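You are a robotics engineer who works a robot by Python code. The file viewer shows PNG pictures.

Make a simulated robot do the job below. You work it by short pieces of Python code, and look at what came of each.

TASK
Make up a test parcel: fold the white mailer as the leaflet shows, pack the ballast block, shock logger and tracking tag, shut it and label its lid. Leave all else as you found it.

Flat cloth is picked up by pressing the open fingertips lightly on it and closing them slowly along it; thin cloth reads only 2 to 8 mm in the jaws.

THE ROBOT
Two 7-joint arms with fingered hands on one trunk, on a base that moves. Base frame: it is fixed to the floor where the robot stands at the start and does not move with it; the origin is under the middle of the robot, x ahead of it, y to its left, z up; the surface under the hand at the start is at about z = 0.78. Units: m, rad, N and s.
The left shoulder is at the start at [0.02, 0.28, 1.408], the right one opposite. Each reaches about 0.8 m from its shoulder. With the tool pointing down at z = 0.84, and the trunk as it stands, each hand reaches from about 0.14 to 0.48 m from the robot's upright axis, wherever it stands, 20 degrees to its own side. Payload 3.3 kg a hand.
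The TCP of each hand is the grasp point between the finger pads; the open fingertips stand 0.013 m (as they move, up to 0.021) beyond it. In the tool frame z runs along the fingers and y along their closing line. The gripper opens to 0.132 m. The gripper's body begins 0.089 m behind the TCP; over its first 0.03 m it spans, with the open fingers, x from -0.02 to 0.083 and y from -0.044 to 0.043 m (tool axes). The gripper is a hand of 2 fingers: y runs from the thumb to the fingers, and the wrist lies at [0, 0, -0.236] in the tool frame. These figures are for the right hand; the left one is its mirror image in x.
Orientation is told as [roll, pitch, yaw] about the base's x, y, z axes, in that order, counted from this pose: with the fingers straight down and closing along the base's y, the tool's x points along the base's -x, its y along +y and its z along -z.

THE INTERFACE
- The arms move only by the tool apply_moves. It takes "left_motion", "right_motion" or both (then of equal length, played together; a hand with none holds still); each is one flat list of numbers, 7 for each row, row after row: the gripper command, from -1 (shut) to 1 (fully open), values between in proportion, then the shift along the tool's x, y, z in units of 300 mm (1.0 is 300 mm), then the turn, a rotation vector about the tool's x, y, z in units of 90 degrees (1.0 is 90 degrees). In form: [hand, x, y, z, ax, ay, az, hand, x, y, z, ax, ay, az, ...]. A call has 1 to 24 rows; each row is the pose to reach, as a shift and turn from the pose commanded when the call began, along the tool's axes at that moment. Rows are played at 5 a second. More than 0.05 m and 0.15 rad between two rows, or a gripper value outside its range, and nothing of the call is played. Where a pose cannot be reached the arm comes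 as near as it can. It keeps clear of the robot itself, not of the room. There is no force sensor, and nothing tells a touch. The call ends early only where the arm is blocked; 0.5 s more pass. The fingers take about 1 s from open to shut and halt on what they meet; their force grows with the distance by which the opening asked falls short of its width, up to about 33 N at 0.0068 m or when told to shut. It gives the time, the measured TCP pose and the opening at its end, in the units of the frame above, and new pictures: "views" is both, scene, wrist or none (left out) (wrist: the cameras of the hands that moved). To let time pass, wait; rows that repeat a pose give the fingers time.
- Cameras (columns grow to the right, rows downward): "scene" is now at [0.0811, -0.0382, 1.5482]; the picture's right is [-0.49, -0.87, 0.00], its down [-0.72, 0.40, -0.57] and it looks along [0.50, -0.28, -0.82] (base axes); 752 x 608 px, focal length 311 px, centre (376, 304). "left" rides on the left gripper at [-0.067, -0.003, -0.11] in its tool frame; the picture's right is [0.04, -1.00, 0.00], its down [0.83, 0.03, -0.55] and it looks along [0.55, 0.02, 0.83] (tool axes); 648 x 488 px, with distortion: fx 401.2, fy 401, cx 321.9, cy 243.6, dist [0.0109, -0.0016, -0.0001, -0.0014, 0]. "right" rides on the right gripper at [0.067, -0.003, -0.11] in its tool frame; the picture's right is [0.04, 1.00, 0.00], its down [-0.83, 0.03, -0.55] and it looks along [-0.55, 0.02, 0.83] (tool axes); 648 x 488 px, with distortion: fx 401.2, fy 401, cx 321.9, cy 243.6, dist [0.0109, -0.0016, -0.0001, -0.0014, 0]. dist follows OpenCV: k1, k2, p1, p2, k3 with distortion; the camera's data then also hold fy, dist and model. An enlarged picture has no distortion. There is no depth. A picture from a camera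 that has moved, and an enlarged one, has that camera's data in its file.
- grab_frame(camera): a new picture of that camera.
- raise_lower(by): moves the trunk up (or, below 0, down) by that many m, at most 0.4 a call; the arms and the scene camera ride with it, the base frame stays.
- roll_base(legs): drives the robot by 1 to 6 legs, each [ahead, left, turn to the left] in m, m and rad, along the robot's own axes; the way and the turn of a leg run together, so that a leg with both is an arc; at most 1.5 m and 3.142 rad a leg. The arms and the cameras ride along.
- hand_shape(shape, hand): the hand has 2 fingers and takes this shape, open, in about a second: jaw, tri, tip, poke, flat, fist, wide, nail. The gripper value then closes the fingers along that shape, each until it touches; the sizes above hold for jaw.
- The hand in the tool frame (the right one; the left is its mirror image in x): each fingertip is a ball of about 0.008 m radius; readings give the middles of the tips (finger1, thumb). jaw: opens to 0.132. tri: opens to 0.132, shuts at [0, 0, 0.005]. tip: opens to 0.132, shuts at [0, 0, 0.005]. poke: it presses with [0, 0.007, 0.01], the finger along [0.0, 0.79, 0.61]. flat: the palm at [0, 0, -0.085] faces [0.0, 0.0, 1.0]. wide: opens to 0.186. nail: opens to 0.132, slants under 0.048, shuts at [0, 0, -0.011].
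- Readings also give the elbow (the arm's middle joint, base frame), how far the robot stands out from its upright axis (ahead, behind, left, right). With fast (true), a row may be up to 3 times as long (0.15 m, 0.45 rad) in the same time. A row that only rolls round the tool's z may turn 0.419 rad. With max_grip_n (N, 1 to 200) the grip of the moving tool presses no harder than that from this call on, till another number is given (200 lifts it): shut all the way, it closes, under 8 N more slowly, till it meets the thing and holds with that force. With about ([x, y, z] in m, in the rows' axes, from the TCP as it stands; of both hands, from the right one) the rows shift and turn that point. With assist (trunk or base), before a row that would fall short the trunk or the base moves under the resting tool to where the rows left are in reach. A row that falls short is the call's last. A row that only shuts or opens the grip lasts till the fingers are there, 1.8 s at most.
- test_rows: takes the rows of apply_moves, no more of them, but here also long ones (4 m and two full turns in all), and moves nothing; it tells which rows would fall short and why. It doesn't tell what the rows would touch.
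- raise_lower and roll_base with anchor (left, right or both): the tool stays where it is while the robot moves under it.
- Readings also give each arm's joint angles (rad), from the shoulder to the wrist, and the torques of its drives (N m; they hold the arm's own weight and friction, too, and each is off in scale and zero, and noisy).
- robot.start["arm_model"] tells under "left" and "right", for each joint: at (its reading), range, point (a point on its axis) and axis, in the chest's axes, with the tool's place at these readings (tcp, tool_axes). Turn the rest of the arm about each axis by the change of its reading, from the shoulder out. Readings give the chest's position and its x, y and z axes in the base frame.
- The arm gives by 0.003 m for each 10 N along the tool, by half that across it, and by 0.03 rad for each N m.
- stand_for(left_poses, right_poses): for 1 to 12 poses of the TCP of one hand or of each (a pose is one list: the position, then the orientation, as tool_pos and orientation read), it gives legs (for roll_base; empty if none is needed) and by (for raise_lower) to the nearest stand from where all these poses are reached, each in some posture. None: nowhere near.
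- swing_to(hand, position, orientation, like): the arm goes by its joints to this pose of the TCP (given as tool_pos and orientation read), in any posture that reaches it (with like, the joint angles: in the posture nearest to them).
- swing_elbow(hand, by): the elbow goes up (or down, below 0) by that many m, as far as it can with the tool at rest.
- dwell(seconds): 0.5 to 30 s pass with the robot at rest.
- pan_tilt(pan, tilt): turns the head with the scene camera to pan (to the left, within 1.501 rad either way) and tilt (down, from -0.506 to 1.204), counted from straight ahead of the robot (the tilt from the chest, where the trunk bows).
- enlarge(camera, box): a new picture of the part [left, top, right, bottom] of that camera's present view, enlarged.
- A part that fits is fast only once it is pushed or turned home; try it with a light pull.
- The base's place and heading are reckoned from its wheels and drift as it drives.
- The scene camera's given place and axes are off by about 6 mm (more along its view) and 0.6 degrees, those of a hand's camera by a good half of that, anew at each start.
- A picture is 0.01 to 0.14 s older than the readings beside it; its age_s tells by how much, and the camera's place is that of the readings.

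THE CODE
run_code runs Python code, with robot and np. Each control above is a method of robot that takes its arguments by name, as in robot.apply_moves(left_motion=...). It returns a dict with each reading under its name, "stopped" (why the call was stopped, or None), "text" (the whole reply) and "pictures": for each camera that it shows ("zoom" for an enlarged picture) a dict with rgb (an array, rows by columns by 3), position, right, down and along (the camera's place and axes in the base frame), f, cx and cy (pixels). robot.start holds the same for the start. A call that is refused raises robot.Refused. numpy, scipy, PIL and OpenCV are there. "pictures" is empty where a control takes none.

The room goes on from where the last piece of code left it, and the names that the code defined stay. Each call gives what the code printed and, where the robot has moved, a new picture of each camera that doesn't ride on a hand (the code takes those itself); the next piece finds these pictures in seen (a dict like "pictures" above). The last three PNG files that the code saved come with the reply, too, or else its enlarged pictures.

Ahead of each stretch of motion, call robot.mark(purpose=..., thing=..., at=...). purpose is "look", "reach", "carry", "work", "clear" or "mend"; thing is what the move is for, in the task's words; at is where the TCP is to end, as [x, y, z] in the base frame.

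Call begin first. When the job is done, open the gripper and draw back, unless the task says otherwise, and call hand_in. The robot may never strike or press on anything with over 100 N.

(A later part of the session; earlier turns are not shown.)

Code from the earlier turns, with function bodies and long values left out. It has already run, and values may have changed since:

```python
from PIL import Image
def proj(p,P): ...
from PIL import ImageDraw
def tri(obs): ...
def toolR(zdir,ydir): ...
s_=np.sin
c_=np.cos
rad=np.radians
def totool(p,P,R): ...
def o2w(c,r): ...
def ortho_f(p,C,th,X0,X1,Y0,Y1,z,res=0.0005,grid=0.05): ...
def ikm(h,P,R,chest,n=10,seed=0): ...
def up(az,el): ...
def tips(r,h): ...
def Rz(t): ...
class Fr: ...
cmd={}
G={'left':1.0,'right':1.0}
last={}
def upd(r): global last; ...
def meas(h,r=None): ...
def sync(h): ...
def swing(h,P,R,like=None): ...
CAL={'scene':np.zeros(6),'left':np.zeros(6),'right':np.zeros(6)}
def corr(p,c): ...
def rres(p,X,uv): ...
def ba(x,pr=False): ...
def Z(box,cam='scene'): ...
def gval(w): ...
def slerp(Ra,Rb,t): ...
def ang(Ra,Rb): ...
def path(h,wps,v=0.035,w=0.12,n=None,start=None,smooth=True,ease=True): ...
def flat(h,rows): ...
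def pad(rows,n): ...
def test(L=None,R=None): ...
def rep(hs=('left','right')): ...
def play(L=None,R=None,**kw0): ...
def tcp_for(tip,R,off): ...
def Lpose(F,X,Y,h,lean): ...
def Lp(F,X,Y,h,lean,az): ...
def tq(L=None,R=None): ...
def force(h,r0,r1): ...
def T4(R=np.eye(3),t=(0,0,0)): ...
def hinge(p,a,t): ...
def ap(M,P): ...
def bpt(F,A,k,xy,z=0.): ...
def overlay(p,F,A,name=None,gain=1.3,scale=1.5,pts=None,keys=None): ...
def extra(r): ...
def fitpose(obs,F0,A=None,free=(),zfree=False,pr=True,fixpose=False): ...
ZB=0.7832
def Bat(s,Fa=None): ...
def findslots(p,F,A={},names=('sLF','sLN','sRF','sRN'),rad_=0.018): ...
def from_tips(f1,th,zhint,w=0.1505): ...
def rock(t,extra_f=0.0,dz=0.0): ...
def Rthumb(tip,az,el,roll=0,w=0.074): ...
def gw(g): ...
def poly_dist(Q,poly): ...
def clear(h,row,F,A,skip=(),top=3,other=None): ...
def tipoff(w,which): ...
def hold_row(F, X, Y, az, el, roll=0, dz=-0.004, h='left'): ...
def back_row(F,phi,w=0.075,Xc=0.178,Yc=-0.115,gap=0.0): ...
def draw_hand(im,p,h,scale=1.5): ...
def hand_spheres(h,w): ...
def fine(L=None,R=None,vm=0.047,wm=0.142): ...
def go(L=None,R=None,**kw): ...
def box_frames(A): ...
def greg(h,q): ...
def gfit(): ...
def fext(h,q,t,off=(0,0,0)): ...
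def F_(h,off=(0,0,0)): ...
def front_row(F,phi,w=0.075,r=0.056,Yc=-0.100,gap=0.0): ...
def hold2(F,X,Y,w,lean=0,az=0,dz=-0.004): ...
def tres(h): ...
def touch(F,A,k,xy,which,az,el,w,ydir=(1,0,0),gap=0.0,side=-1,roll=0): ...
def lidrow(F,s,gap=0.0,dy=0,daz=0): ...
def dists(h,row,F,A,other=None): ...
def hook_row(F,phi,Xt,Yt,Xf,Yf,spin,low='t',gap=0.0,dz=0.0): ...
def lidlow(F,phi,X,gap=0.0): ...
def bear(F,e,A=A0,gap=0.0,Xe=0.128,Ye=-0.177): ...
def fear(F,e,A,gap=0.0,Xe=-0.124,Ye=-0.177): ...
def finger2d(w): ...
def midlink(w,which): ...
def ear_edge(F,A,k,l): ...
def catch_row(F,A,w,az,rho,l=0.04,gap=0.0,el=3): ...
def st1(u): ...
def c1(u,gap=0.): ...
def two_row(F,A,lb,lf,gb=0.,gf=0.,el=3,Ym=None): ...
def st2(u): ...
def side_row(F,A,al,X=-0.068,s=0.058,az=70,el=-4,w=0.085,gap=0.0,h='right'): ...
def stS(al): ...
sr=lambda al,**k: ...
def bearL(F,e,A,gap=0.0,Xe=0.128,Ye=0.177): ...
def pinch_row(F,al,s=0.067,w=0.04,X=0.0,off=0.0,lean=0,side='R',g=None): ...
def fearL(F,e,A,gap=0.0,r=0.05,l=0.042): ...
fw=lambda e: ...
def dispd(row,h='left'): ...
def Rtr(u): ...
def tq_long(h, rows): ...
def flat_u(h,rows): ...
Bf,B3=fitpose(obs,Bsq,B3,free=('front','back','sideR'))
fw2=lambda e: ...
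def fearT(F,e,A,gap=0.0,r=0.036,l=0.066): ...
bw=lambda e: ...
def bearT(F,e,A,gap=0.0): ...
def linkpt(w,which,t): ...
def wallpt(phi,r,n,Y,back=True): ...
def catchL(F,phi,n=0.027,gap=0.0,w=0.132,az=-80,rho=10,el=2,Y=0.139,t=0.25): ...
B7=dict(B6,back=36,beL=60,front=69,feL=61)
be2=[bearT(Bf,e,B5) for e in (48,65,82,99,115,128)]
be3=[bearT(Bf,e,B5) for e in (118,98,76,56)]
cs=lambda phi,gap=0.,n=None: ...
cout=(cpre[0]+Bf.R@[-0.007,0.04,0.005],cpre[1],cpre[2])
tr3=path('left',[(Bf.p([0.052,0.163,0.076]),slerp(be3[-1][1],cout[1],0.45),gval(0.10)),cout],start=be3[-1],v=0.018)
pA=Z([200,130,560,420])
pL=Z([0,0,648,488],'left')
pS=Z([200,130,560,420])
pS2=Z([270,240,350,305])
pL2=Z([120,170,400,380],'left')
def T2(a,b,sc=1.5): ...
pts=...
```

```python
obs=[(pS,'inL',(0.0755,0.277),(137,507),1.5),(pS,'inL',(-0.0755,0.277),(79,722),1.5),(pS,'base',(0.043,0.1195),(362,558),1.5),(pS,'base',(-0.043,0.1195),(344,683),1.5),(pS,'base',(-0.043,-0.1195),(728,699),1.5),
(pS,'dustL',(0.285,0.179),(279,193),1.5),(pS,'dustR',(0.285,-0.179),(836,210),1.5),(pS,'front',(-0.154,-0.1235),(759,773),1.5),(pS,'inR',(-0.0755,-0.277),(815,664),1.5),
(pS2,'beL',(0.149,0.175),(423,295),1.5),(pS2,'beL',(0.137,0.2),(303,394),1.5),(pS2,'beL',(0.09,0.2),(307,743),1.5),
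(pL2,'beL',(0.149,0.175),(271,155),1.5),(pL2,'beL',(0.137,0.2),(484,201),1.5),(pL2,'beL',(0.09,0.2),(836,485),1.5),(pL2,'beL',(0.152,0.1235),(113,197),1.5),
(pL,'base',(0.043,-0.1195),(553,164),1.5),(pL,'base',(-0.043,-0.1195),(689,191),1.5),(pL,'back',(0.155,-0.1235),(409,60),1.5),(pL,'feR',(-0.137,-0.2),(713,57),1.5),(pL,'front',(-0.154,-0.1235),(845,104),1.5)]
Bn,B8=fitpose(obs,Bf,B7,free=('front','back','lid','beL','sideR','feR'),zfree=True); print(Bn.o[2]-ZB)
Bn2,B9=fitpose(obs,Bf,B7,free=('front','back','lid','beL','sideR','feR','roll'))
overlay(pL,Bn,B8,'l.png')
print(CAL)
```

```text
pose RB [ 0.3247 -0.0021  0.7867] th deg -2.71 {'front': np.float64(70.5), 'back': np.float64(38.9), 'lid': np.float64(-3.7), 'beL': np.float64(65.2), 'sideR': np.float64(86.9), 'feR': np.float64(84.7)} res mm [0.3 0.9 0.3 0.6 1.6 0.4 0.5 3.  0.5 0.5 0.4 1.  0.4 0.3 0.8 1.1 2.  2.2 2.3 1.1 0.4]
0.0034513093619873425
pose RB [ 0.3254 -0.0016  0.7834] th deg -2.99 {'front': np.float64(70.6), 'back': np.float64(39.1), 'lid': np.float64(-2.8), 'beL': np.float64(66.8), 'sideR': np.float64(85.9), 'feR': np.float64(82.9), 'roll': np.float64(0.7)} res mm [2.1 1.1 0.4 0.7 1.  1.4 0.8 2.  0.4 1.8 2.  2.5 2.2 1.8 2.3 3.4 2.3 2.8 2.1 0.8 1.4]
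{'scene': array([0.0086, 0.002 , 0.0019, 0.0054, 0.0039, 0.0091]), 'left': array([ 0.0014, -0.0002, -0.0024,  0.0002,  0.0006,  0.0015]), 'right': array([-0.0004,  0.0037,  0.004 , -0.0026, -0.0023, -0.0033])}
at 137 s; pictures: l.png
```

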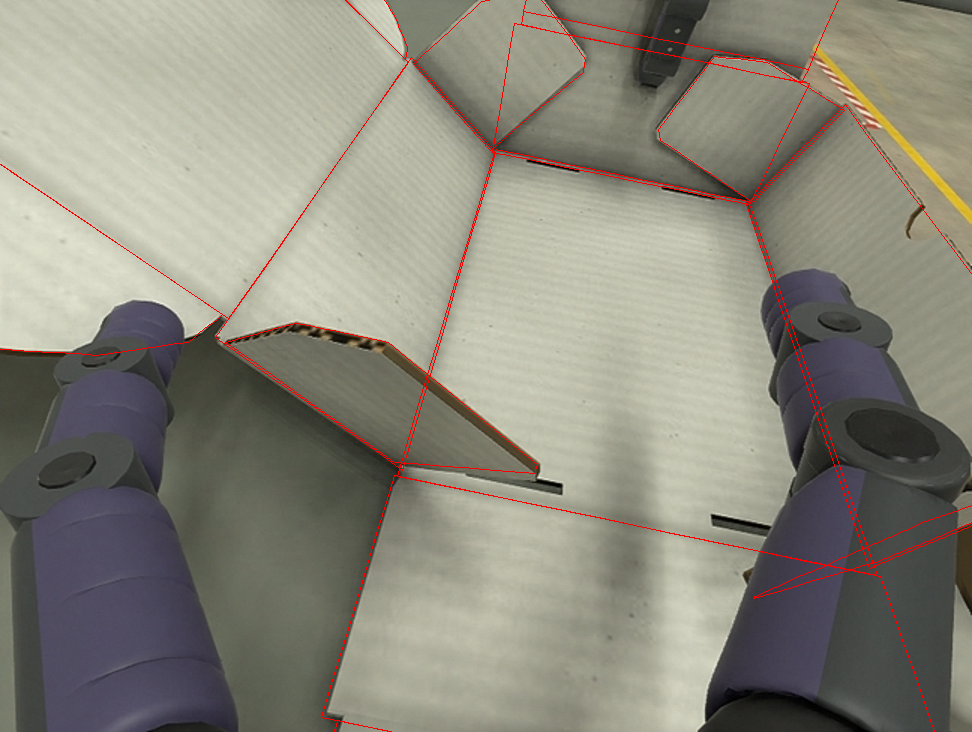

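```python
T=tips(last,'left')
def ballov(p,T,name,gain=1.3,sc=1.5):
    im=Image.fromarray(np.clip(p['rgb']*gain,0,255).astype(np.uint8)); im=im.resize((int(im.width*sc),int(im.height*sc)),Image.BICUBIC); d=ImageDraw.Draw(im)
    for t in T:
        v=t-np.array(p['position']); v/=np.linalg.norm(v); a=np.cross(v,[0,0,1.]); a/=np.linalg.norm(a); b=np.cross(v,a)
        C=np.array([t+0.008*(a*c_(x)+b*s_(x)) for x in np.linspace(0,2*np.pi,40)])
        d.line([tuple(u) for u in (proj(p,C)+0.5)*sc-0.5],fill=(0,255,0))
    im.save(name)
ballov(pL,T,'l.png',gain=1.6); ballov(pS2,T,'s.png',gain=1.6)
```

```text
at 137 s; pictures: l.png, s.png
```

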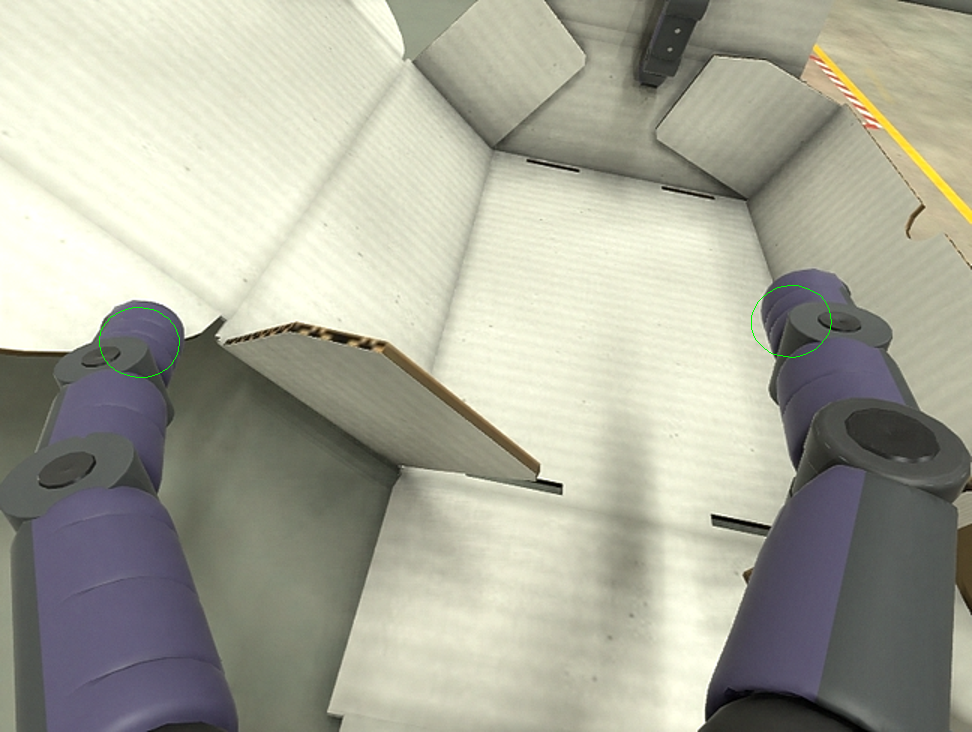

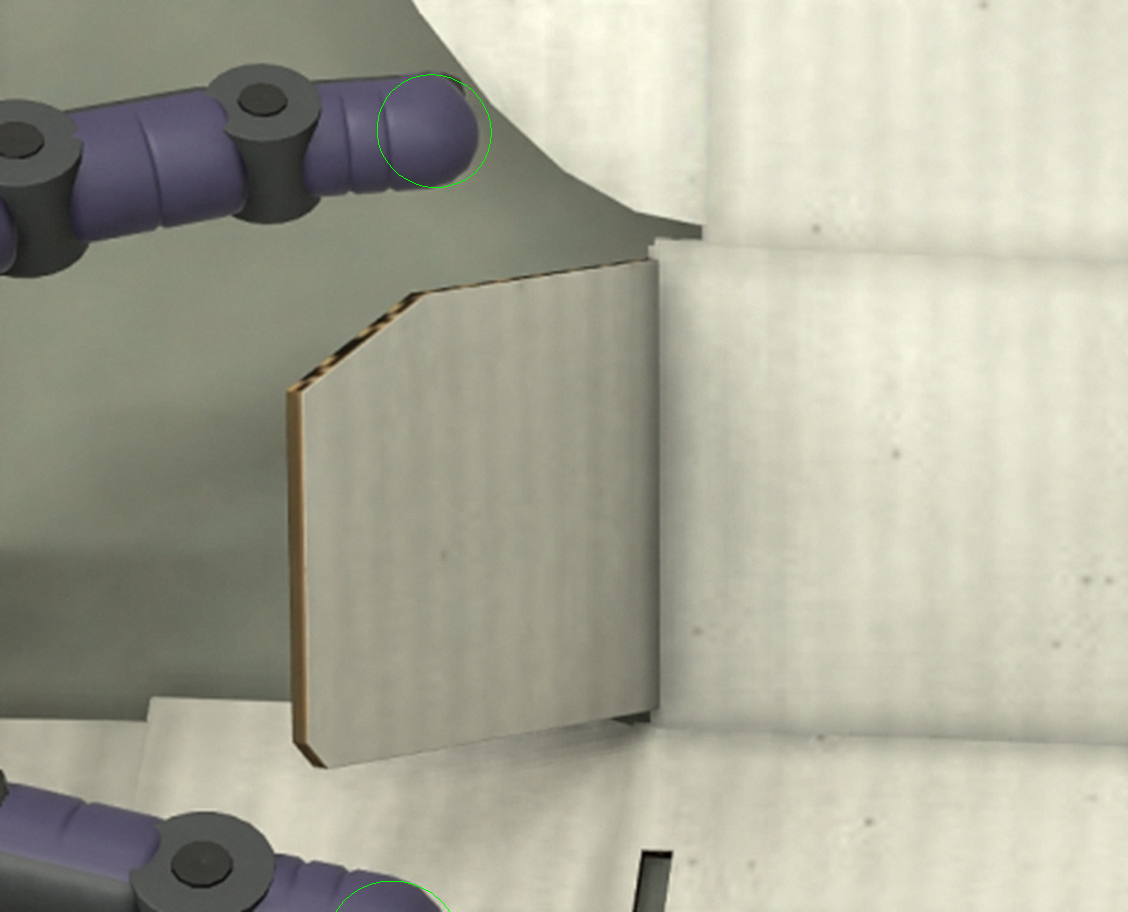

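```python
Bf=Fr([Bn.o[0],Bn.o[1],ZB+0.0007],Bn.th); B8=dict(B8,beR=86,feL=61)
cs=lambda phi,gap=0.,n=None: catchL(Bf,phi,gap=gap,n=n or np.interp(phi,[39,75],[0.029,0.026]),az=np.interp(phi,[39,60,85],[-83,-86,-90]),rho=np.interp(phi,[39,55,75,88],[12,9,8,8]),el=np.interp(phi,[39,60,85],[12,7,2]))
cpre=cs(39,gap=0.008); P0,R0c=cmd['left']
inn=[((P0+cpre[0])/2+[0,0,0.001],slerp(R0c,cpre[1],0.5),1.0),cpre,cs(39.5,gap=0.003)]
ph=(41,46,53,60,67,74,80,84,86); gp=lambda p:float(np.interp(p,[41,60,85],[0.0005,-0.0005,-0.0015]))
sw=[cs(p,gap=gp(p)) for p in ph]
for r in inn: print(Bf.inv(r[0]).round(3),clear('left',r,Bf,B8,top=4),dispd(r))
Rrow=cmd['right']+(G['right'],)
for p,r in zip(ph,sw): print(p,clear('left',r,Bf,dict(B8,back=p),top=5),'| R',clear('right',Rrow,Bf,dict(B8,back=p),skip=('ttip','tdist','palm'),top=6).replace('inR','in').replace('sideR','s'))
robot.mark(purpose='work',thing='back wall of the white mailer',at=[float(x) for x in sw[-1][0]])
r=go(inn+sw); print(F_('left'),F_('right')); print(Bf.inv(tips(last,'left')))
B9=dict(B8,back=86)
pL=Z([0,0,648,488],'left'); overlay(pL,Bf,B9,'l.png')
pS=Z([200,130,560,420]); overlay(pS,Bf,B9,'s.png')
```

```text
[0.068 0.125 0.085] ftip-dustL 11, ftip-beL 12, fdist-beL 12, fhub2-beL 13 wrist-disp 27
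[0.07  0.105 0.082] fhub1-beL 7, fmid-beL 7, fhub2-beL 8, ftip-lid 8 wrist-disp 25
[0.065 0.105 0.079] fmid-beL 2, fhub2-beL 3, fhub1-beL 3, fdist-beL 8 wrist-disp 25
41 fmid-beL -0, fhub2-beL 0, fhub1-beL 3, fdist-beL 6, ftip-lid 8 | R ftip-s -4, fdist-s 2, fdist-spR 7, fhub2-s 7, fhub2-spR 8, fhub2-in 10
46 fmid-beL -0, fhub2-beL -0, fhub1-beL 4, fdist-beL 5, ftip-lid 7 | R ftip-s -4, fdist-s 2, fdist-spR 7, fhub2-s 7, fhub2-spR 8, fhub2-in 10
53 fhub2-beL -1, fmid-beL -0, fhub1-beL 4, fdist-beL 5, ftip-lid 8 | R ftip-s -4, fdist-s 2, fdist-spR 7, fhub2-s 7, fhub2-spR 8, fhub2-in 10
60 fhub2-beL -2, fmid-beL -1, fdist-beL 4, fhub1-beL 5, ftip-lid 8 | R ftip-s -4, fdist-s 2, fdist-spR 7, fhub2-s 7, fhub2-spR 8, fhub2-in 10
67 fhub2-beL -2, fmid-beL -1, fdist-beL 4, fhub1-beL 6, ftip-lid 8 | R ftip-s -4, fdist-s 2, fdist-spR 7, fhub2-s 7, fhub2-spR 8, fhub2-in 10
74 fhub2-beL -3, fmid-beL -1, fdist-beL 3, fhub1-beL 7, ftip-lid 8 | R ftip-s -4, fdist-s 2, fdist-spR 7, fhub2-s 7, fhub2-spR 8, ftip-beR 8
80 fhub2-beL -3, fmid-beL -1, fdist-beL 3, fhub1-beL 8, ftip-lid 8 | R ftip-s -4, fdist-s 2, ftip-beR 5, fdist-spR 7, fhub2-s 7, fhub2-spR 8
84 fhub2-beL -4, fmid-beL -1, fdist-beL 3, tmid-feL 8, thub1-feL 8 | R ftip-s -4, ftip-beR 2, fdist-s 2, fdist-beR 6, fdist-spR 7, fhub2-s 7
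86 fhub2-beL -4, fmid-beL -1, fdist-beL 3, tmid-feL 7, thub1-feL 8 | R ftip-s -4, ftip-beR 1, fdist-s 2, fdist-beR 5, fdist-spR 7, fhub2-s 7
left RB [0.3251 0.1121 0.87  ] err mm [-1.1 -0.3  0.6] rot [ 0.    -0.006 -0.002] w 0.1307 
   q [0.691, 0.768, -1.407, 1.311, -0.346, 1.016, 2.196] tau [7.37, 3.65, 2.46, 2.17, -0.14, 0.43, 0.18] tips [[-0.0003, 0.0731, 0.0049], [-0.0004, -0.0753, 0.004]]
t 139.9 chest [0.0519, 0.1113, 1.2344]
[-2.7  0.9 -1.7] [  1.5   1.3 -24.3]
[[ 0.0675  0.1095  0.0765]
 [-0.0796  0.1099  0.0964]]
at 140 s; pictures: scene, l.png, s.png
```

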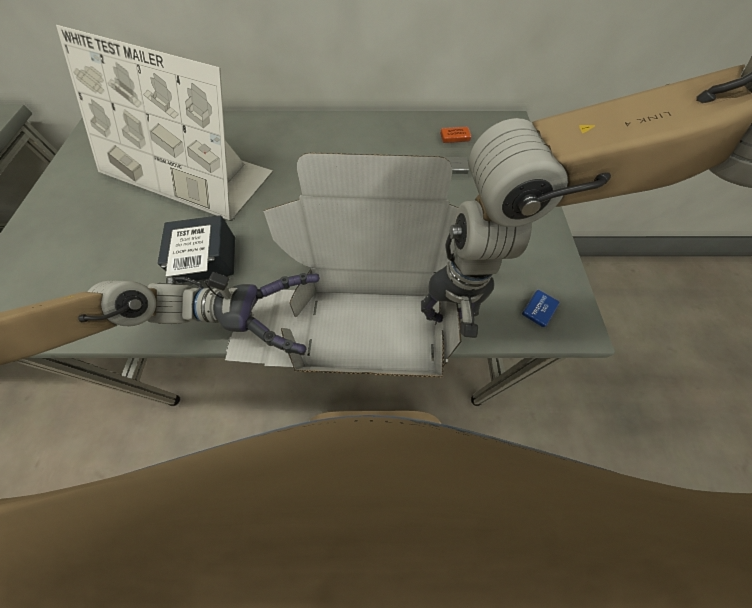

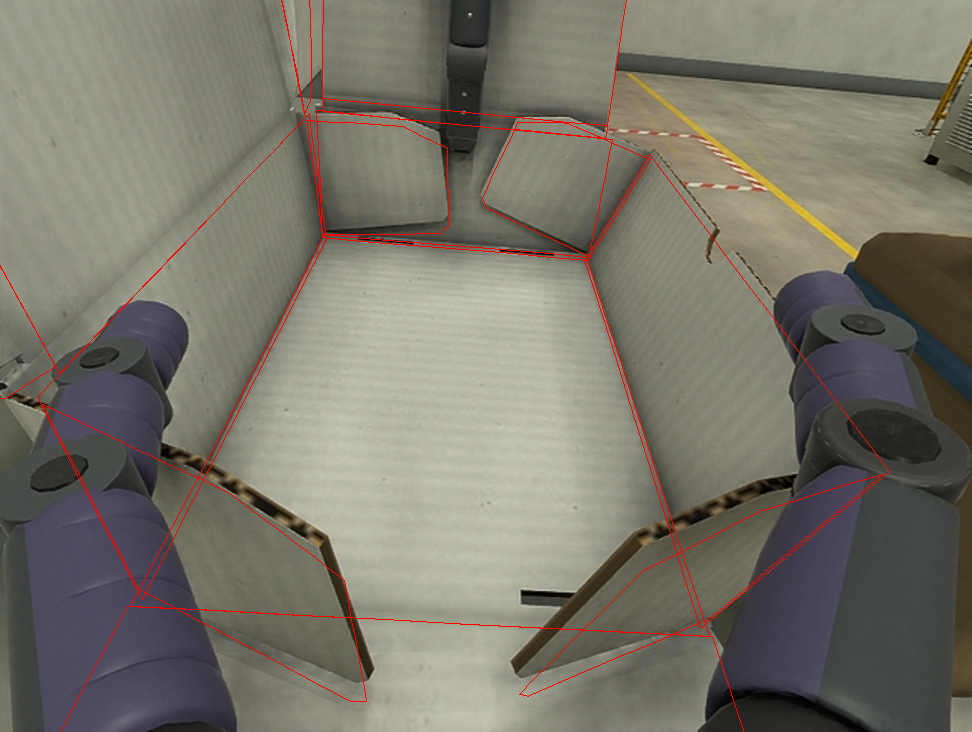

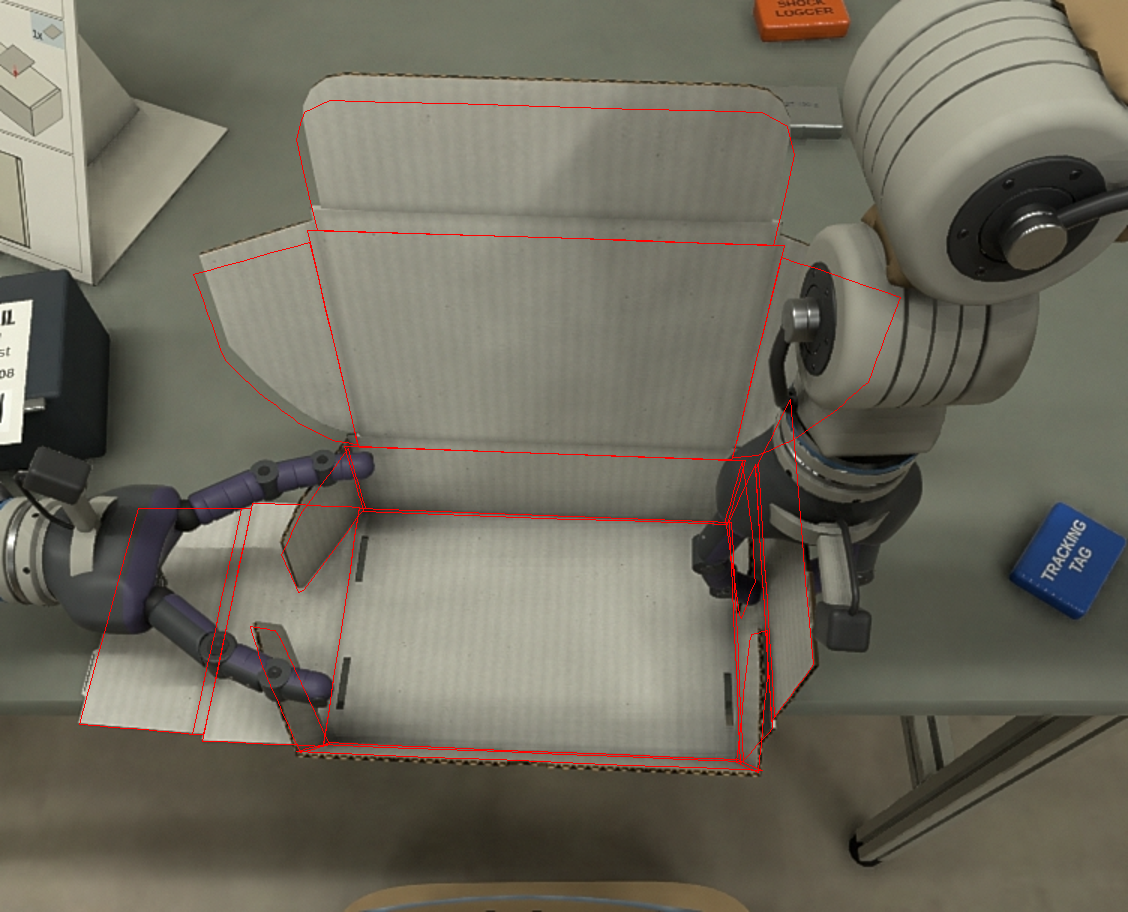

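```python
BfL=Fr([Bf.o[0],Bf.o[1],ZB+0.0034],Bf.th)
obs=[(pS,'dustL',(0.285,0.179),(201,257),1.5),(pS,'lid',(0.314,0.115),(311,208),1.5),(pS,'lid',(0.314,-0.115),(782,222),1.5),(pS,'front',(-0.154,-0.1235),(759,773),1.5),
(pL,'beL',(0.137,0.2),(327,536),1.5),(pL,'beL',(0.09,0.2),(374,668),1.5),(pL,'feL',(-0.137,0.2),(638,533),1.5),(pL,'feL',(-0.09,0.2),(511,664),1.5),
(pL,'back',(0.155,-0.1235),(300,108),1.5),(pL,'front',(-0.154,-0.1235),(653,150),1.5),(pL,'beR',(0.09,-0.2),(447,213),1.5),(pL,'feR',(-0.137,-0.2),(516,116),1.5)]
_,B9=fitpose(obs,BfL,B9,free=('front','back','lid','beL','feL'),fixpose=True)
def twoL(F,a,b,el=2,Y=0.139,t=0.25):
    a=np.array([a[0],Y,a[1]]); b=np.array([b[0],Y,b[1]]); half=np.linalg.norm(a-b)/2
    ws=np.linspace(0,0.132,133); w=float(np.interp(half,[linkpt(x,'f',t)[1] for x in ws],ws))
    R=F.r(toolR(up(-90,el),a-b)); m=linkpt(w,'f',t)
    return (F.p(a)-R@m,R,gval(w))
P0,R0c=cmd['left']; a0=Bf.inv(P0+R0c@linkpt(0.132,'f',0.25)); b0_=Bf.inv(P0+R0c@linkpt(0.132,'t',0.25)); print(a0,b0_)
keys=[((0.061,0.0755),(-0.075,0.090)),((0.061,0.0750),(-0.076,0.083)),((0.0605,0.0747),(-0.075,0.079)),((0.060,0.0742),(-0.070,0.0772)),((0.059,0.0738),(-0.0645,0.0755)),((0.058,0.0733),(-0.060,0.074)),((0.0575,0.073),(-0.0575,0.073))]
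st=[twoL(Bf,a,b) for a,b in keys]
for r,f_ in zip(st,(70,70,70,76,82,86,88)): print(Bf.inv(r[0]).round(4),round(gw(r[2]),4),clear('left',r,Bf,dict(B9,front=f_,back=85),top=6))
```

```text
pose RB [ 0.3247 -0.0021  0.7866] th deg -2.71 {'front': np.float64(69.9), 'back': np.float64(81.7), 'lid': np.float64(-2.6), 'beL': np.float64(68.4), 'feL': np.float64(64.7)} res mm [2.  0.1 0.5 2.5 0.6 0.9 0.7 0.4 0.7 0.5 0.5 2.1]
[0.0614 0.139  0.0771] [-0.0692  0.1384  0.0955]
[-0.0046  0.1146  0.0816] 0.132 fhub2-beL -6, fmid-beL -2, fdist-beL 2, tmid-feL 2, thub1-feL 5, thub2-feL 6
[-0.0049  0.1147  0.078 ] 0.132 fhub2-beL -6, tmid-feL -4, fmid-beL -2, thub2-feL -0, thub1-feL 2, fdist-beL 2
[-0.0054  0.1148  0.0759] 0.132 tmid-feL -7, fhub2-beL -6, thub2-feL -3, fmid-beL -3, thub1-feL 1, fdist-beL 2
[-0.005   0.1141  0.0748] 0.1244 fhub2-beL -6, tmid-feL -5, thub2-feL -4, fmid-beL -3, fdist-beL 3, tdist-feL 6
[-0.0028  0.1137  0.0738] 0.1086 fhub2-beL -6, thub2-feL -5, tmid-feL -4, fmid-beL -3, fdist-beL 5, tdist-feL 6
[-0.001   0.1139  0.0728] 0.0968 fhub2-beL -6, thub2-feL -5, fmid-beL -3, tmid-feL -3, fdist-beL 6, tdist-feL 6
[-0.      0.1141  0.0721] 0.0907 fhub2-beL -6, thub2-feL -5, fmid-beL -4, tmid-feL -3, fdist-beL 6, tdist-feL 6
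at 140 s; pictures: none, as the robot has not moved
```

```python
keys=[((0.057,0.0756),(-0.0725,0.092)),((0.0536,0.0742),(-0.0765,0.0865)),((0.0534,0.0738),(-0.0772,0.081)),((0.0534,0.0736),(-0.0770,0.0788)),((0.0534,0.0734),(-0.0698,0.078)),((0.0534,0.0732),(-0.0628,0.0766)),((0.0534,0.073),(-0.056,0.0747)),((0.0534,0.073),(-0.051,0.073))]
st=[twoL(Bf,a,b) for a,b in keys]
print([round(gw(r[2]),4) for r in st])
robot.mark(purpose='work',thing='front and back walls of the white mailer',at=[float(x) for x in st[-1][0]])
r=go(st); print(F_('left'),F_('right')); print(Bf.inv(tips(last,'left')))
B10=dict(B9,back=88,front=88,beR=87,feR=87)
pL=Z([0,0,648,488],'left'); overlay(pL,BfL,B10,'l.png')
pS=Z([200,130,560,420]); overlay(pS,Bf,B10,'s.png')
```

```text
[0.1258, 0.1263, 0.1266, 0.1257, 0.1081, 0.0932, 0.0798, 0.0707]
left RB [0.3323 0.1127 0.8578] err mm [ 0.9 -0.3  1.7] rot [ 0.001  0.013 -0.005] w 0.0772 
   q [0.712, 0.721, -1.454, 1.22, -0.314, 1.065, 2.079] tau [7.69, 3.22, 1.82, 0.67, 0.41, -0.72, -0.41] tips [[0.0007, 0.0437, 0.0051], [-0.0002, -0.0483, 0.0049]]
t 142.1 chest [0.0515, 0.11, 1.2325]
[ 0.9 -1.2 -5.4] [  3.    1.7 -23.9]
[[ 0.0458  0.1098  0.0724]
 [-0.0462  0.1104  0.0746]]
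at 143 s; pictures: scene, l.png, s.png
```

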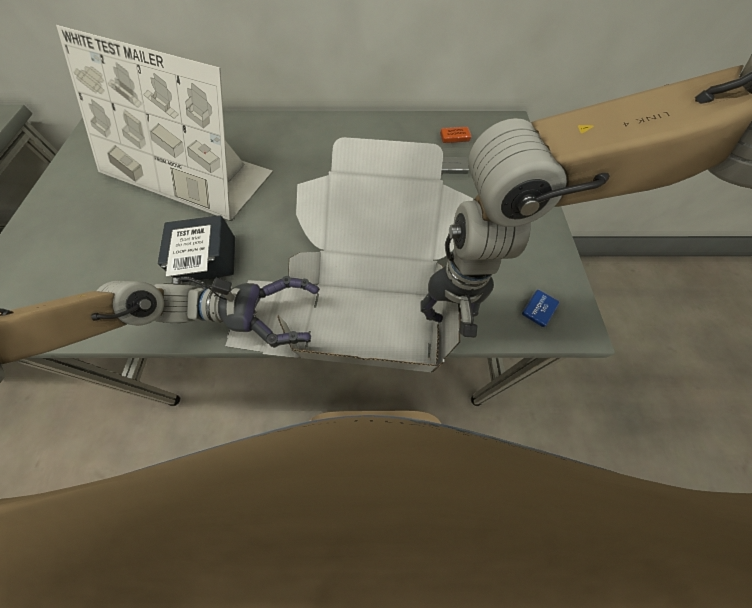

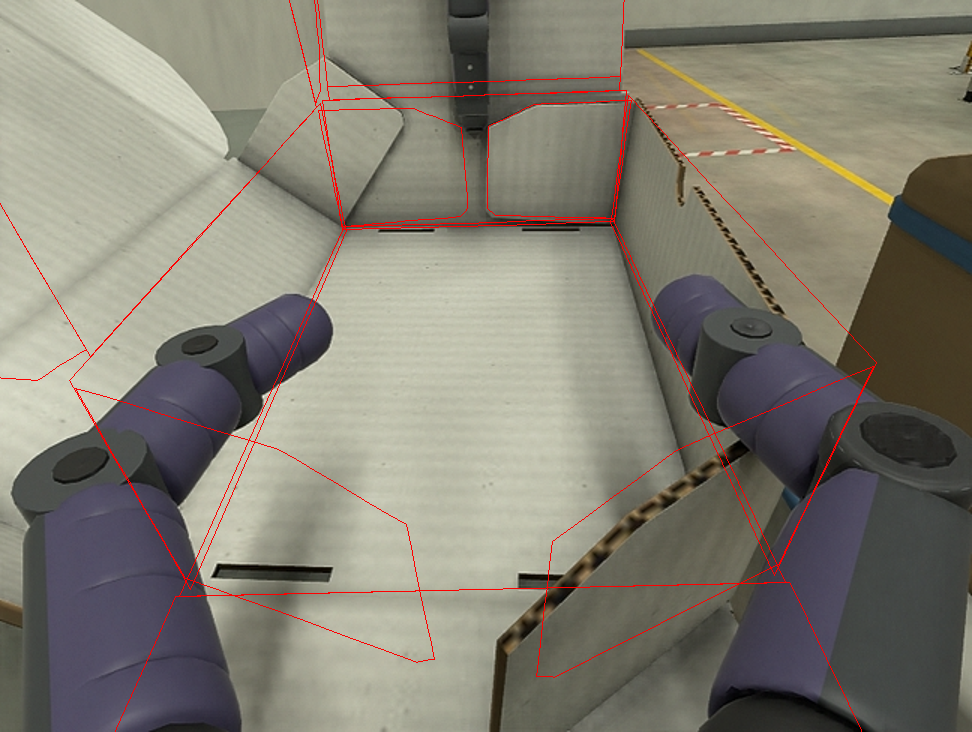

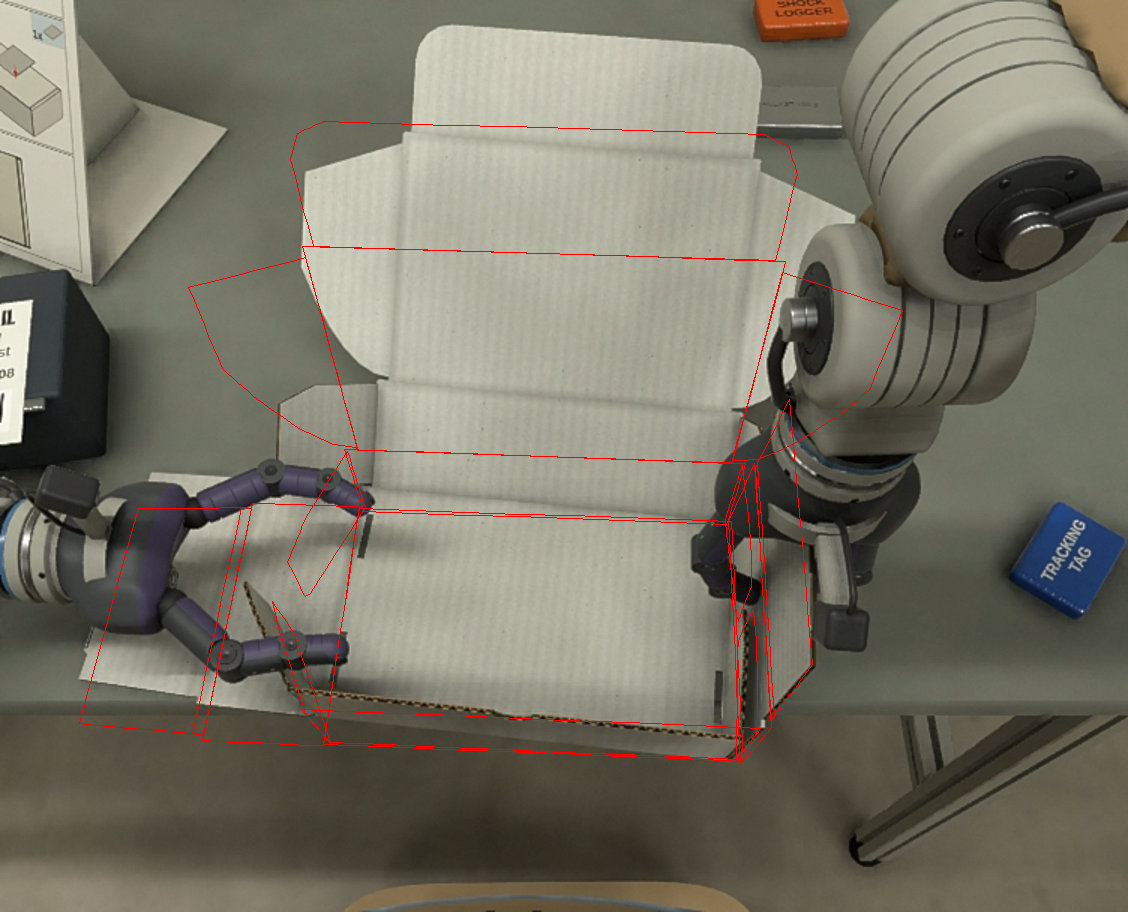

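```python
obsS=[(pS,'inL',(0.0755,0.277),(151,473),1.5),(pS,'inL',(-0.0755,0.277),(80,679),1.5),(pS,'base',(0.043,0.1195),(366,536),1.5),(pS,'base',(-0.043,-0.1195),(719,697),1.5),
(pS,'dustL',(0.285,0.179),(305,172),1.5),(pS,'beL',(0.137,0.2),(280,405),1.5),(pS,'feL',(-0.137,0.2),(245,582),1.5),(pS,'front',(-0.154,-0.1235),(738,735),1.5),(pS,'inR',(-0.0755,-0.277),(812,664),1.5)]
obsL=[(pL,'base',(0.043,0.1195),(272,573),1.5),(pL,'feL',(-0.137,0.2),(500,641),1.5),(pL,'front',(-0.154,-0.1235),(638,99),1.5),(pL,'feR',(-0.137,-0.2),(488,127),1.5),(pL,'back',(0.155,-0.1235),(232,157),1.5),(pL,'beR',(0.137,-0.2),(325,57),1.5)]
Bn,B11=fitpose(obsS+obsL,Bf,dict(B10,back=38,front=85,beL=50,feL=58),free=('front','back','lid','beL','feL','sideR','feR'),zfree=True); print(Bn.o[2]-ZB)
overlay(pL,Bn,B11,'l.png')
Bn0=Fr([Bn.o[0],Bn.o[1],ZB+0.0007],Bn.th)
P,R=meas('left'); w=0.0796
for nm,q in zip(('base','h1','h2','ball'),finger2d(w)): print(nm,Bn0.inv(P+R@[0,-q[0],q[1]]).round(4))
for l in (0,0.02,0.04,0.052): print(l,Bn0.inv(ear_edge(Bn0,B11,'feL',l)[0]).round(4))
print(Bn0.inv(tips(last,'right')))
pz=Z([400,60,540,180],'left') if False else Z([240,30,400,150],'left'); overlay(pz,Bn,B11,'z.png',gain=1.8)
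pS2=Z([215,270,345,375]); overlay(pS2,Bn0,B11,'s.png')
```

```text
pose RB [0.3336 0.0007 0.7858] th deg -6.65 {'front': np.float64(85.6), 'back': np.float64(37.9), 'lid': np.float64(-2.2), 'beL': np.float64(54.0), 'feL': np.float64(53.0), 'sideR': np.float64(83.9), 'feR': np.float64(91.3)} res mm [0.5 1.3 0.8 0.5 0.1 0.5 0.9 3.7 0.4 1.  1.  1.3 2.4 1.9 1.8]
0.0025801401566266646
base [-0.0499  0.1984  0.0775]
h1 [-0.0761  0.1559  0.0764]
h2 [-0.0684  0.1238  0.0752]
ball [-0.0611  0.1031  0.0744]
0 [-0.0874  0.1235  0.0683]
0.02 [-0.0713  0.1355  0.0684]
0.04 [-0.0553  0.1476  0.0684]
0.052 [-0.0457  0.1548  0.0685]
[[ 0.0004 -0.1273  0.0614]
 [ 0.0014 -0.1384  0.0609]]
at 143 s; pictures: l.png, z.png, s.png
```

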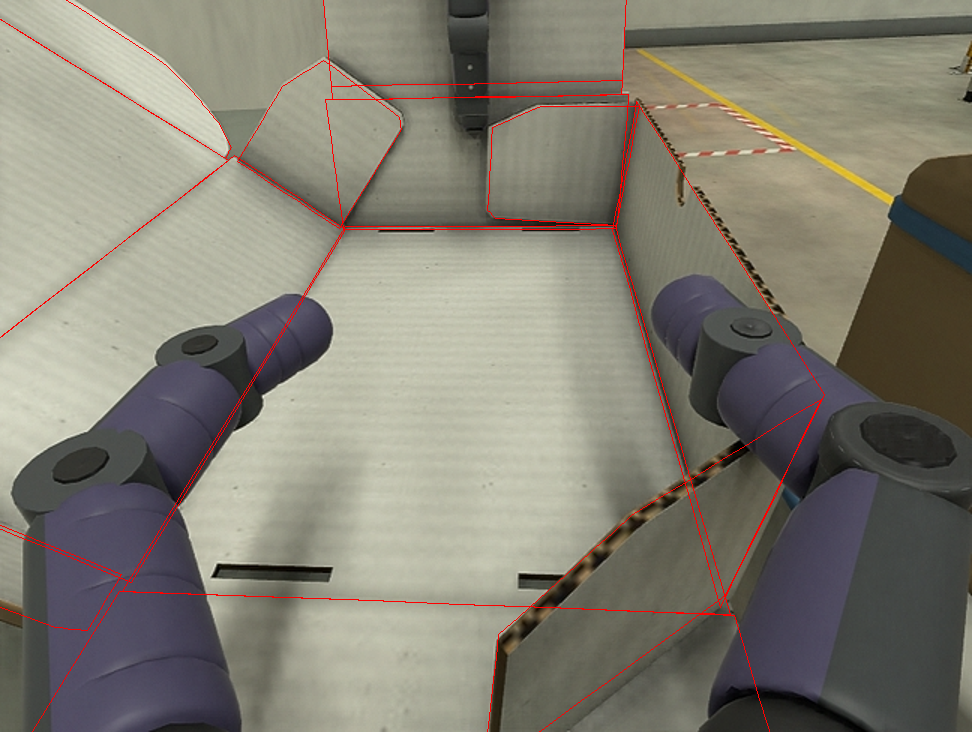

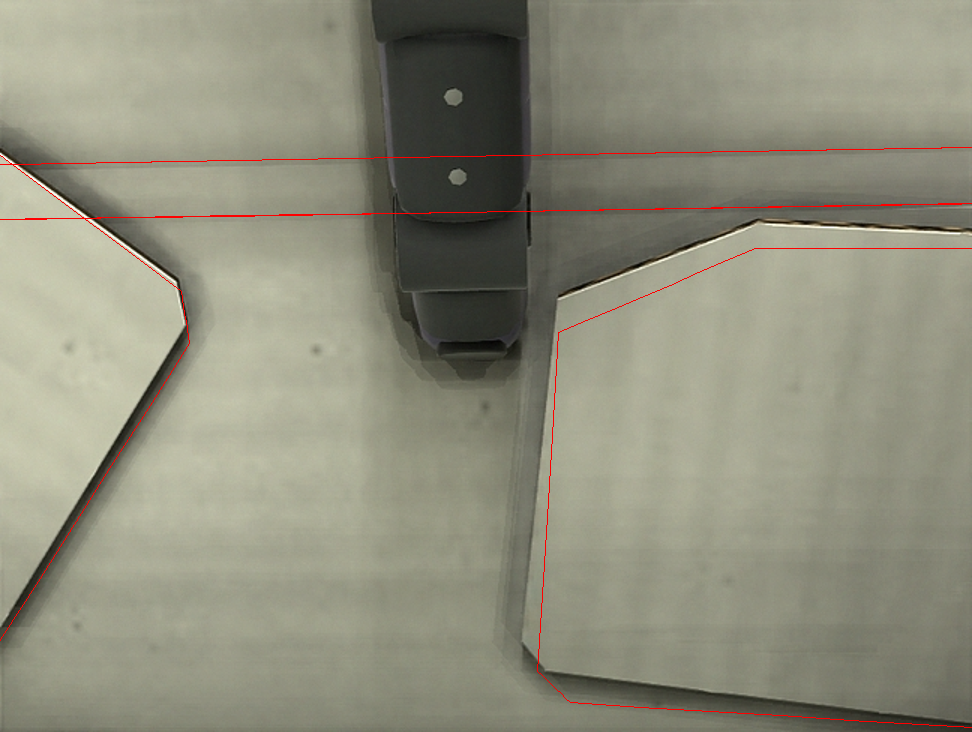

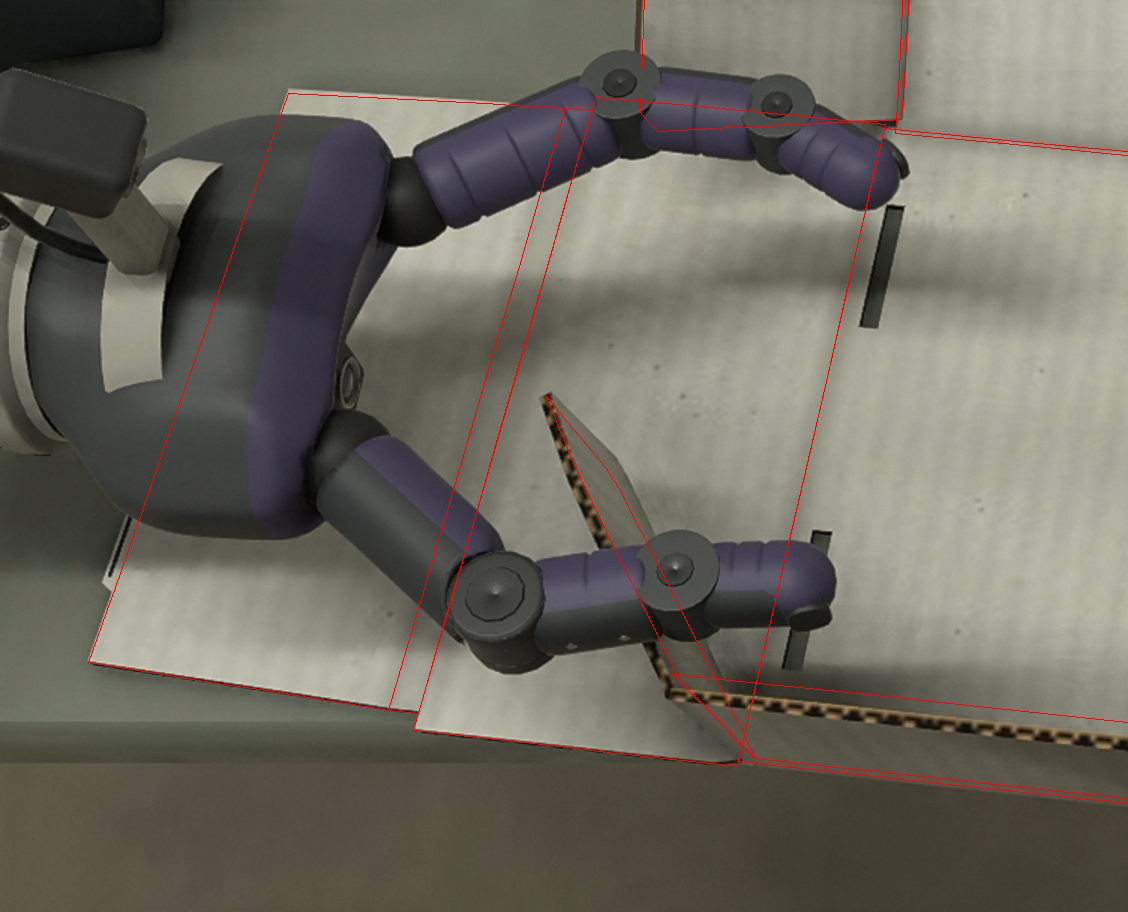

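```python
Bf=Bn0; B12=dict(B11,front=75,feL=55,beR=86,feR=88)
W=0.12
def cs(phi,gap=0.,n=None,rho=None):
    return catchL(Bf,phi,gap=gap,w=W,n=n or np.interp(phi,[38,75],[0.029,0.027]),az=np.interp(phi,[38,60,85],[-77,-83,-90]),rho=np.interp(phi,[38,55,75,88],[13,10,9,8]) if rho is None else rho,el=np.interp(phi,[38,60,85],[15,9,2]),Y=np.interp(phi,[38,85],[0.142,0.139]))
P0,R0c=cmd['left']; Rrow=cmd['right']+(G['right'],)
cpre=cs(38,gap=0.005)
wp=[(P0+[0,0,0.012],R0c,G['left']),(Bf.p([-0.005,0.112,0.105]),slerp(R0c,cpre[1],0.3),gval(0.095)),(Bf.p([0.045,0.107,0.112]),slerp(R0c,cpre[1],0.8),gval(W)),(cpre[0]+Bf.R@[0,0,0.012],cpre[1],gval(W)),cpre]
tr4=[(P0+[0,0,0.003],R0c,G['left']),(P0+[0,0,0.007],R0c,G['left'])]; tr4+=path('left',wp,v=0.017,start=tr4[-1])
for r in tr4: print(Bf.inv(r[0]).round(3),round(gw(r[2]),3),clear('left',r,Bf,B12,top=4),dispd(r))
ph=(39,44,51,58,65,72,78,83,86.5,88); gp=lambda p:float(np.interp(p,[39,60,86],[-0.001,-0.003,-0.004]))
sw=[cs(p,gap=gp(p)) for p in ph]
for p,r in zip(ph,sw): print(p,clear('left',r,Bf,dict(B12,back=p,beL=60),top=7),dispd(r))
print(tq(fine(tr4+sw,None)[0],None))
```

```text
[-0.015  0.111  0.075] 0.071 tmid-feL -6, thub1-feL -1, tprox-feL 5, thub2-feL 8 wrist-disp 36
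[-0.015  0.111  0.079] 0.071 tmid-feL -2, thub1-feL 1, tprox-feL 6, thub2-feL 10 wrist-disp 37
[-0.013  0.111  0.087] 0.075 tmid-feL 6, thub1-feL 7, tprox-feL 10, thub2-feL 15 wrist-disp 39
[-0.005  0.111  0.099] 0.092 thub1-feL 20, tmid-feL 22, tprox-feL 23, fhub1-beL 25 wrist-disp 48
[0.008 0.111 0.107] 0.101 fhub1-beL 24, fmid-beL 26, thub1-feL 29, tmid-feL 33 wrist-disp 53
[0.024 0.109 0.109] 0.109 fhub1-beL 19, fmid-beL 20, fprox-beL 27, fhub2-beL 28 wrist-disp 53
[0.039 0.107 0.109] 0.117 fhub1-beL 17, fmid-beL 19, fprox-beL 23, fhub2-beL 24 wrist-disp 53
[0.053 0.105 0.105] 0.12 fhub1-beL 15, fmid-beL 18, fprox-beL 18, fhub2-beL 20 wrist-disp 49
[0.065 0.103 0.095] 0.12 fhub1-beL 12, fmid-beL 12, fprox-beL 13, fhub2-beL 16 wrist-disp 40
[0.074 0.102 0.084] 0.12 fhub1-beL 6, fmid-beL 7, fprox-beL 9, fhub2-beL 10 wrist-disp 30
[0.074 0.101 0.077] 0.12 fhub1-beL 3, fmid-beL 4, fprox-beL 5, fhub2-beL 5 wrist-disp 23
39 fhub2-beL -2, fmid-beL -1, fhub1-beL 3, fdist-beL 4, fprox-beL 7, ftip-lid 7, ftip-dustL 7 wrist-disp 23
44 fhub2-beL -2, fmid-beL -2, fhub1-beL 4, fdist-beL 4, fprox-beL 8, ftip-lid 8, ftip-dustL 8 wrist-disp 22
51 fhub2-beL -3, fmid-beL -2, fdist-beL 3, fhub1-beL 4, ftip-lid 9, ftip-dustL 9, ftip-back 9 wrist-disp 20
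58 fhub2-beL -4, fmid-beL -3, fdist-beL 3, fhub1-beL 5, ftip-lid 10, ftip-back 10, ftip-dustL 10 wrist-disp 18
65 fhub2-beL -4, fmid-beL -3, fdist-beL 4, fhub1-beL 6, ftip-lid 11, ftip-back 11, ftip-dustL 11 wrist-disp 16
72 fhub2-beL -4, fmid-beL -4, fdist-beL 5, fhub1-beL 6, ftip-back 12, ftip-lid 12, ftip-dustL 12 wrist-disp 13
78 fmid-beL -4, fhub2-beL -4, fdist-beL 5, fhub1-beL 6, thub1-feL 11, ftip-back 13, ftip-lid 13 wrist-disp 11
83 fmid-beL -4, fhub2-beL -4, fdist-beL 6, fhub1-beL 7, thub1-feL 8, tmid-feL 10, tprox-feL 14 wrist-disp 10
86.5 fmid-beL -4, fhub2-beL -4, fdist-beL 6, fhub1-beL 7, thub1-feL 8, tmid-feL 8, thub2-feL 13 wrist-disp 11
88 fmid-beL -4, fhub2-beL -4, fdist-beL 6, fhub1-beL 7, thub1-feL 7, tmid-feL 8, thub2-feL 12 wrist-disp 13
every row is in reach
at 143 s; pictures: scene
```

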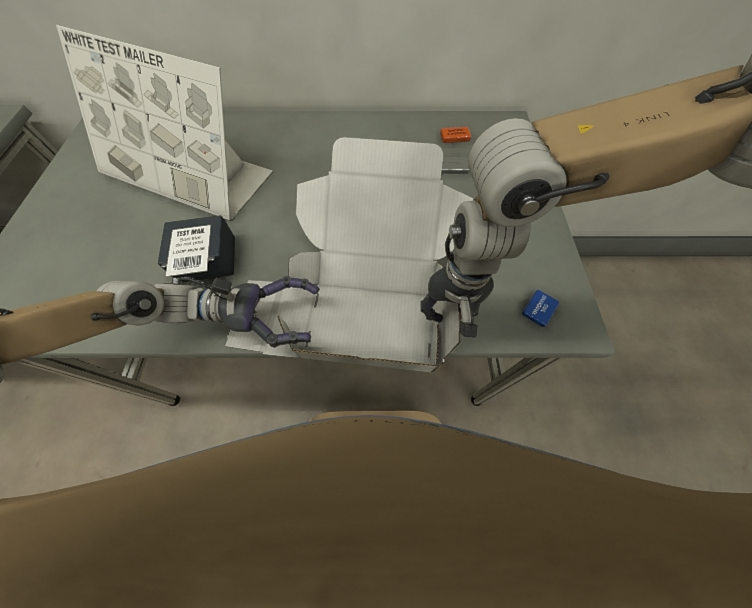

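```python
def cs(phi,gap=0.,n=None,rho=None):
    return catchL(Bf,phi,gap=gap,w=W,n=n or np.interp(phi,[38,75],[0.029,0.027]),az=np.interp(phi,[38,60,85],[-77,-81,-86]),rho=np.interp(phi,[38,55,75,88],[13,10,9,8]) if rho is None else rho,el=np.interp(phi,[38,60,85],[15,9,3]),Y=np.interp(phi,[38,85],[0.142,0.139]))
robot.mark(purpose='mend',thing='back wall of the white mailer',at=[float(x) for x in cpre[0]])
r=go(tr4); print(F_('left'),F_('right')); print(Bf.inv(tips(last,'left')))
BfL=Fr([Bf.o[0],Bf.o[1],ZB+0.003],Bf.th)
pL=Z([0,0,648,488],'left'); overlay(pL,BfL,B12,'l.png')
pS=Z([200,130,560,420]); overlay(pS,Bf,B12,'s.png')
```

```text
left RB [0.4177 0.0941 0.8602] err mm [-1.4  1.1 -0.3] rot [-0.004  0.005 -0.001] w 0.1189 
   q [0.812, 0.67, -1.325, 1.248, -0.447, 0.709, 2.337] tau [10.72, 2.03, 4.93, 2.88, 0.84, 0.65, 0.03] tips [[-0.0007, 0.0683, 0.0053], [-0.0006, -0.0691, 0.0046]]
t 145.7 chest [0.0518, 0.1109, 1.2336]
[ 0.1 -0.7  1.1] [  2.8   1.6 -23.6]
[[0.139  0.1152 0.0643]
 [0.0082 0.0799 0.0872]]
at 146 s; pictures: scene, l.png, s.png
```

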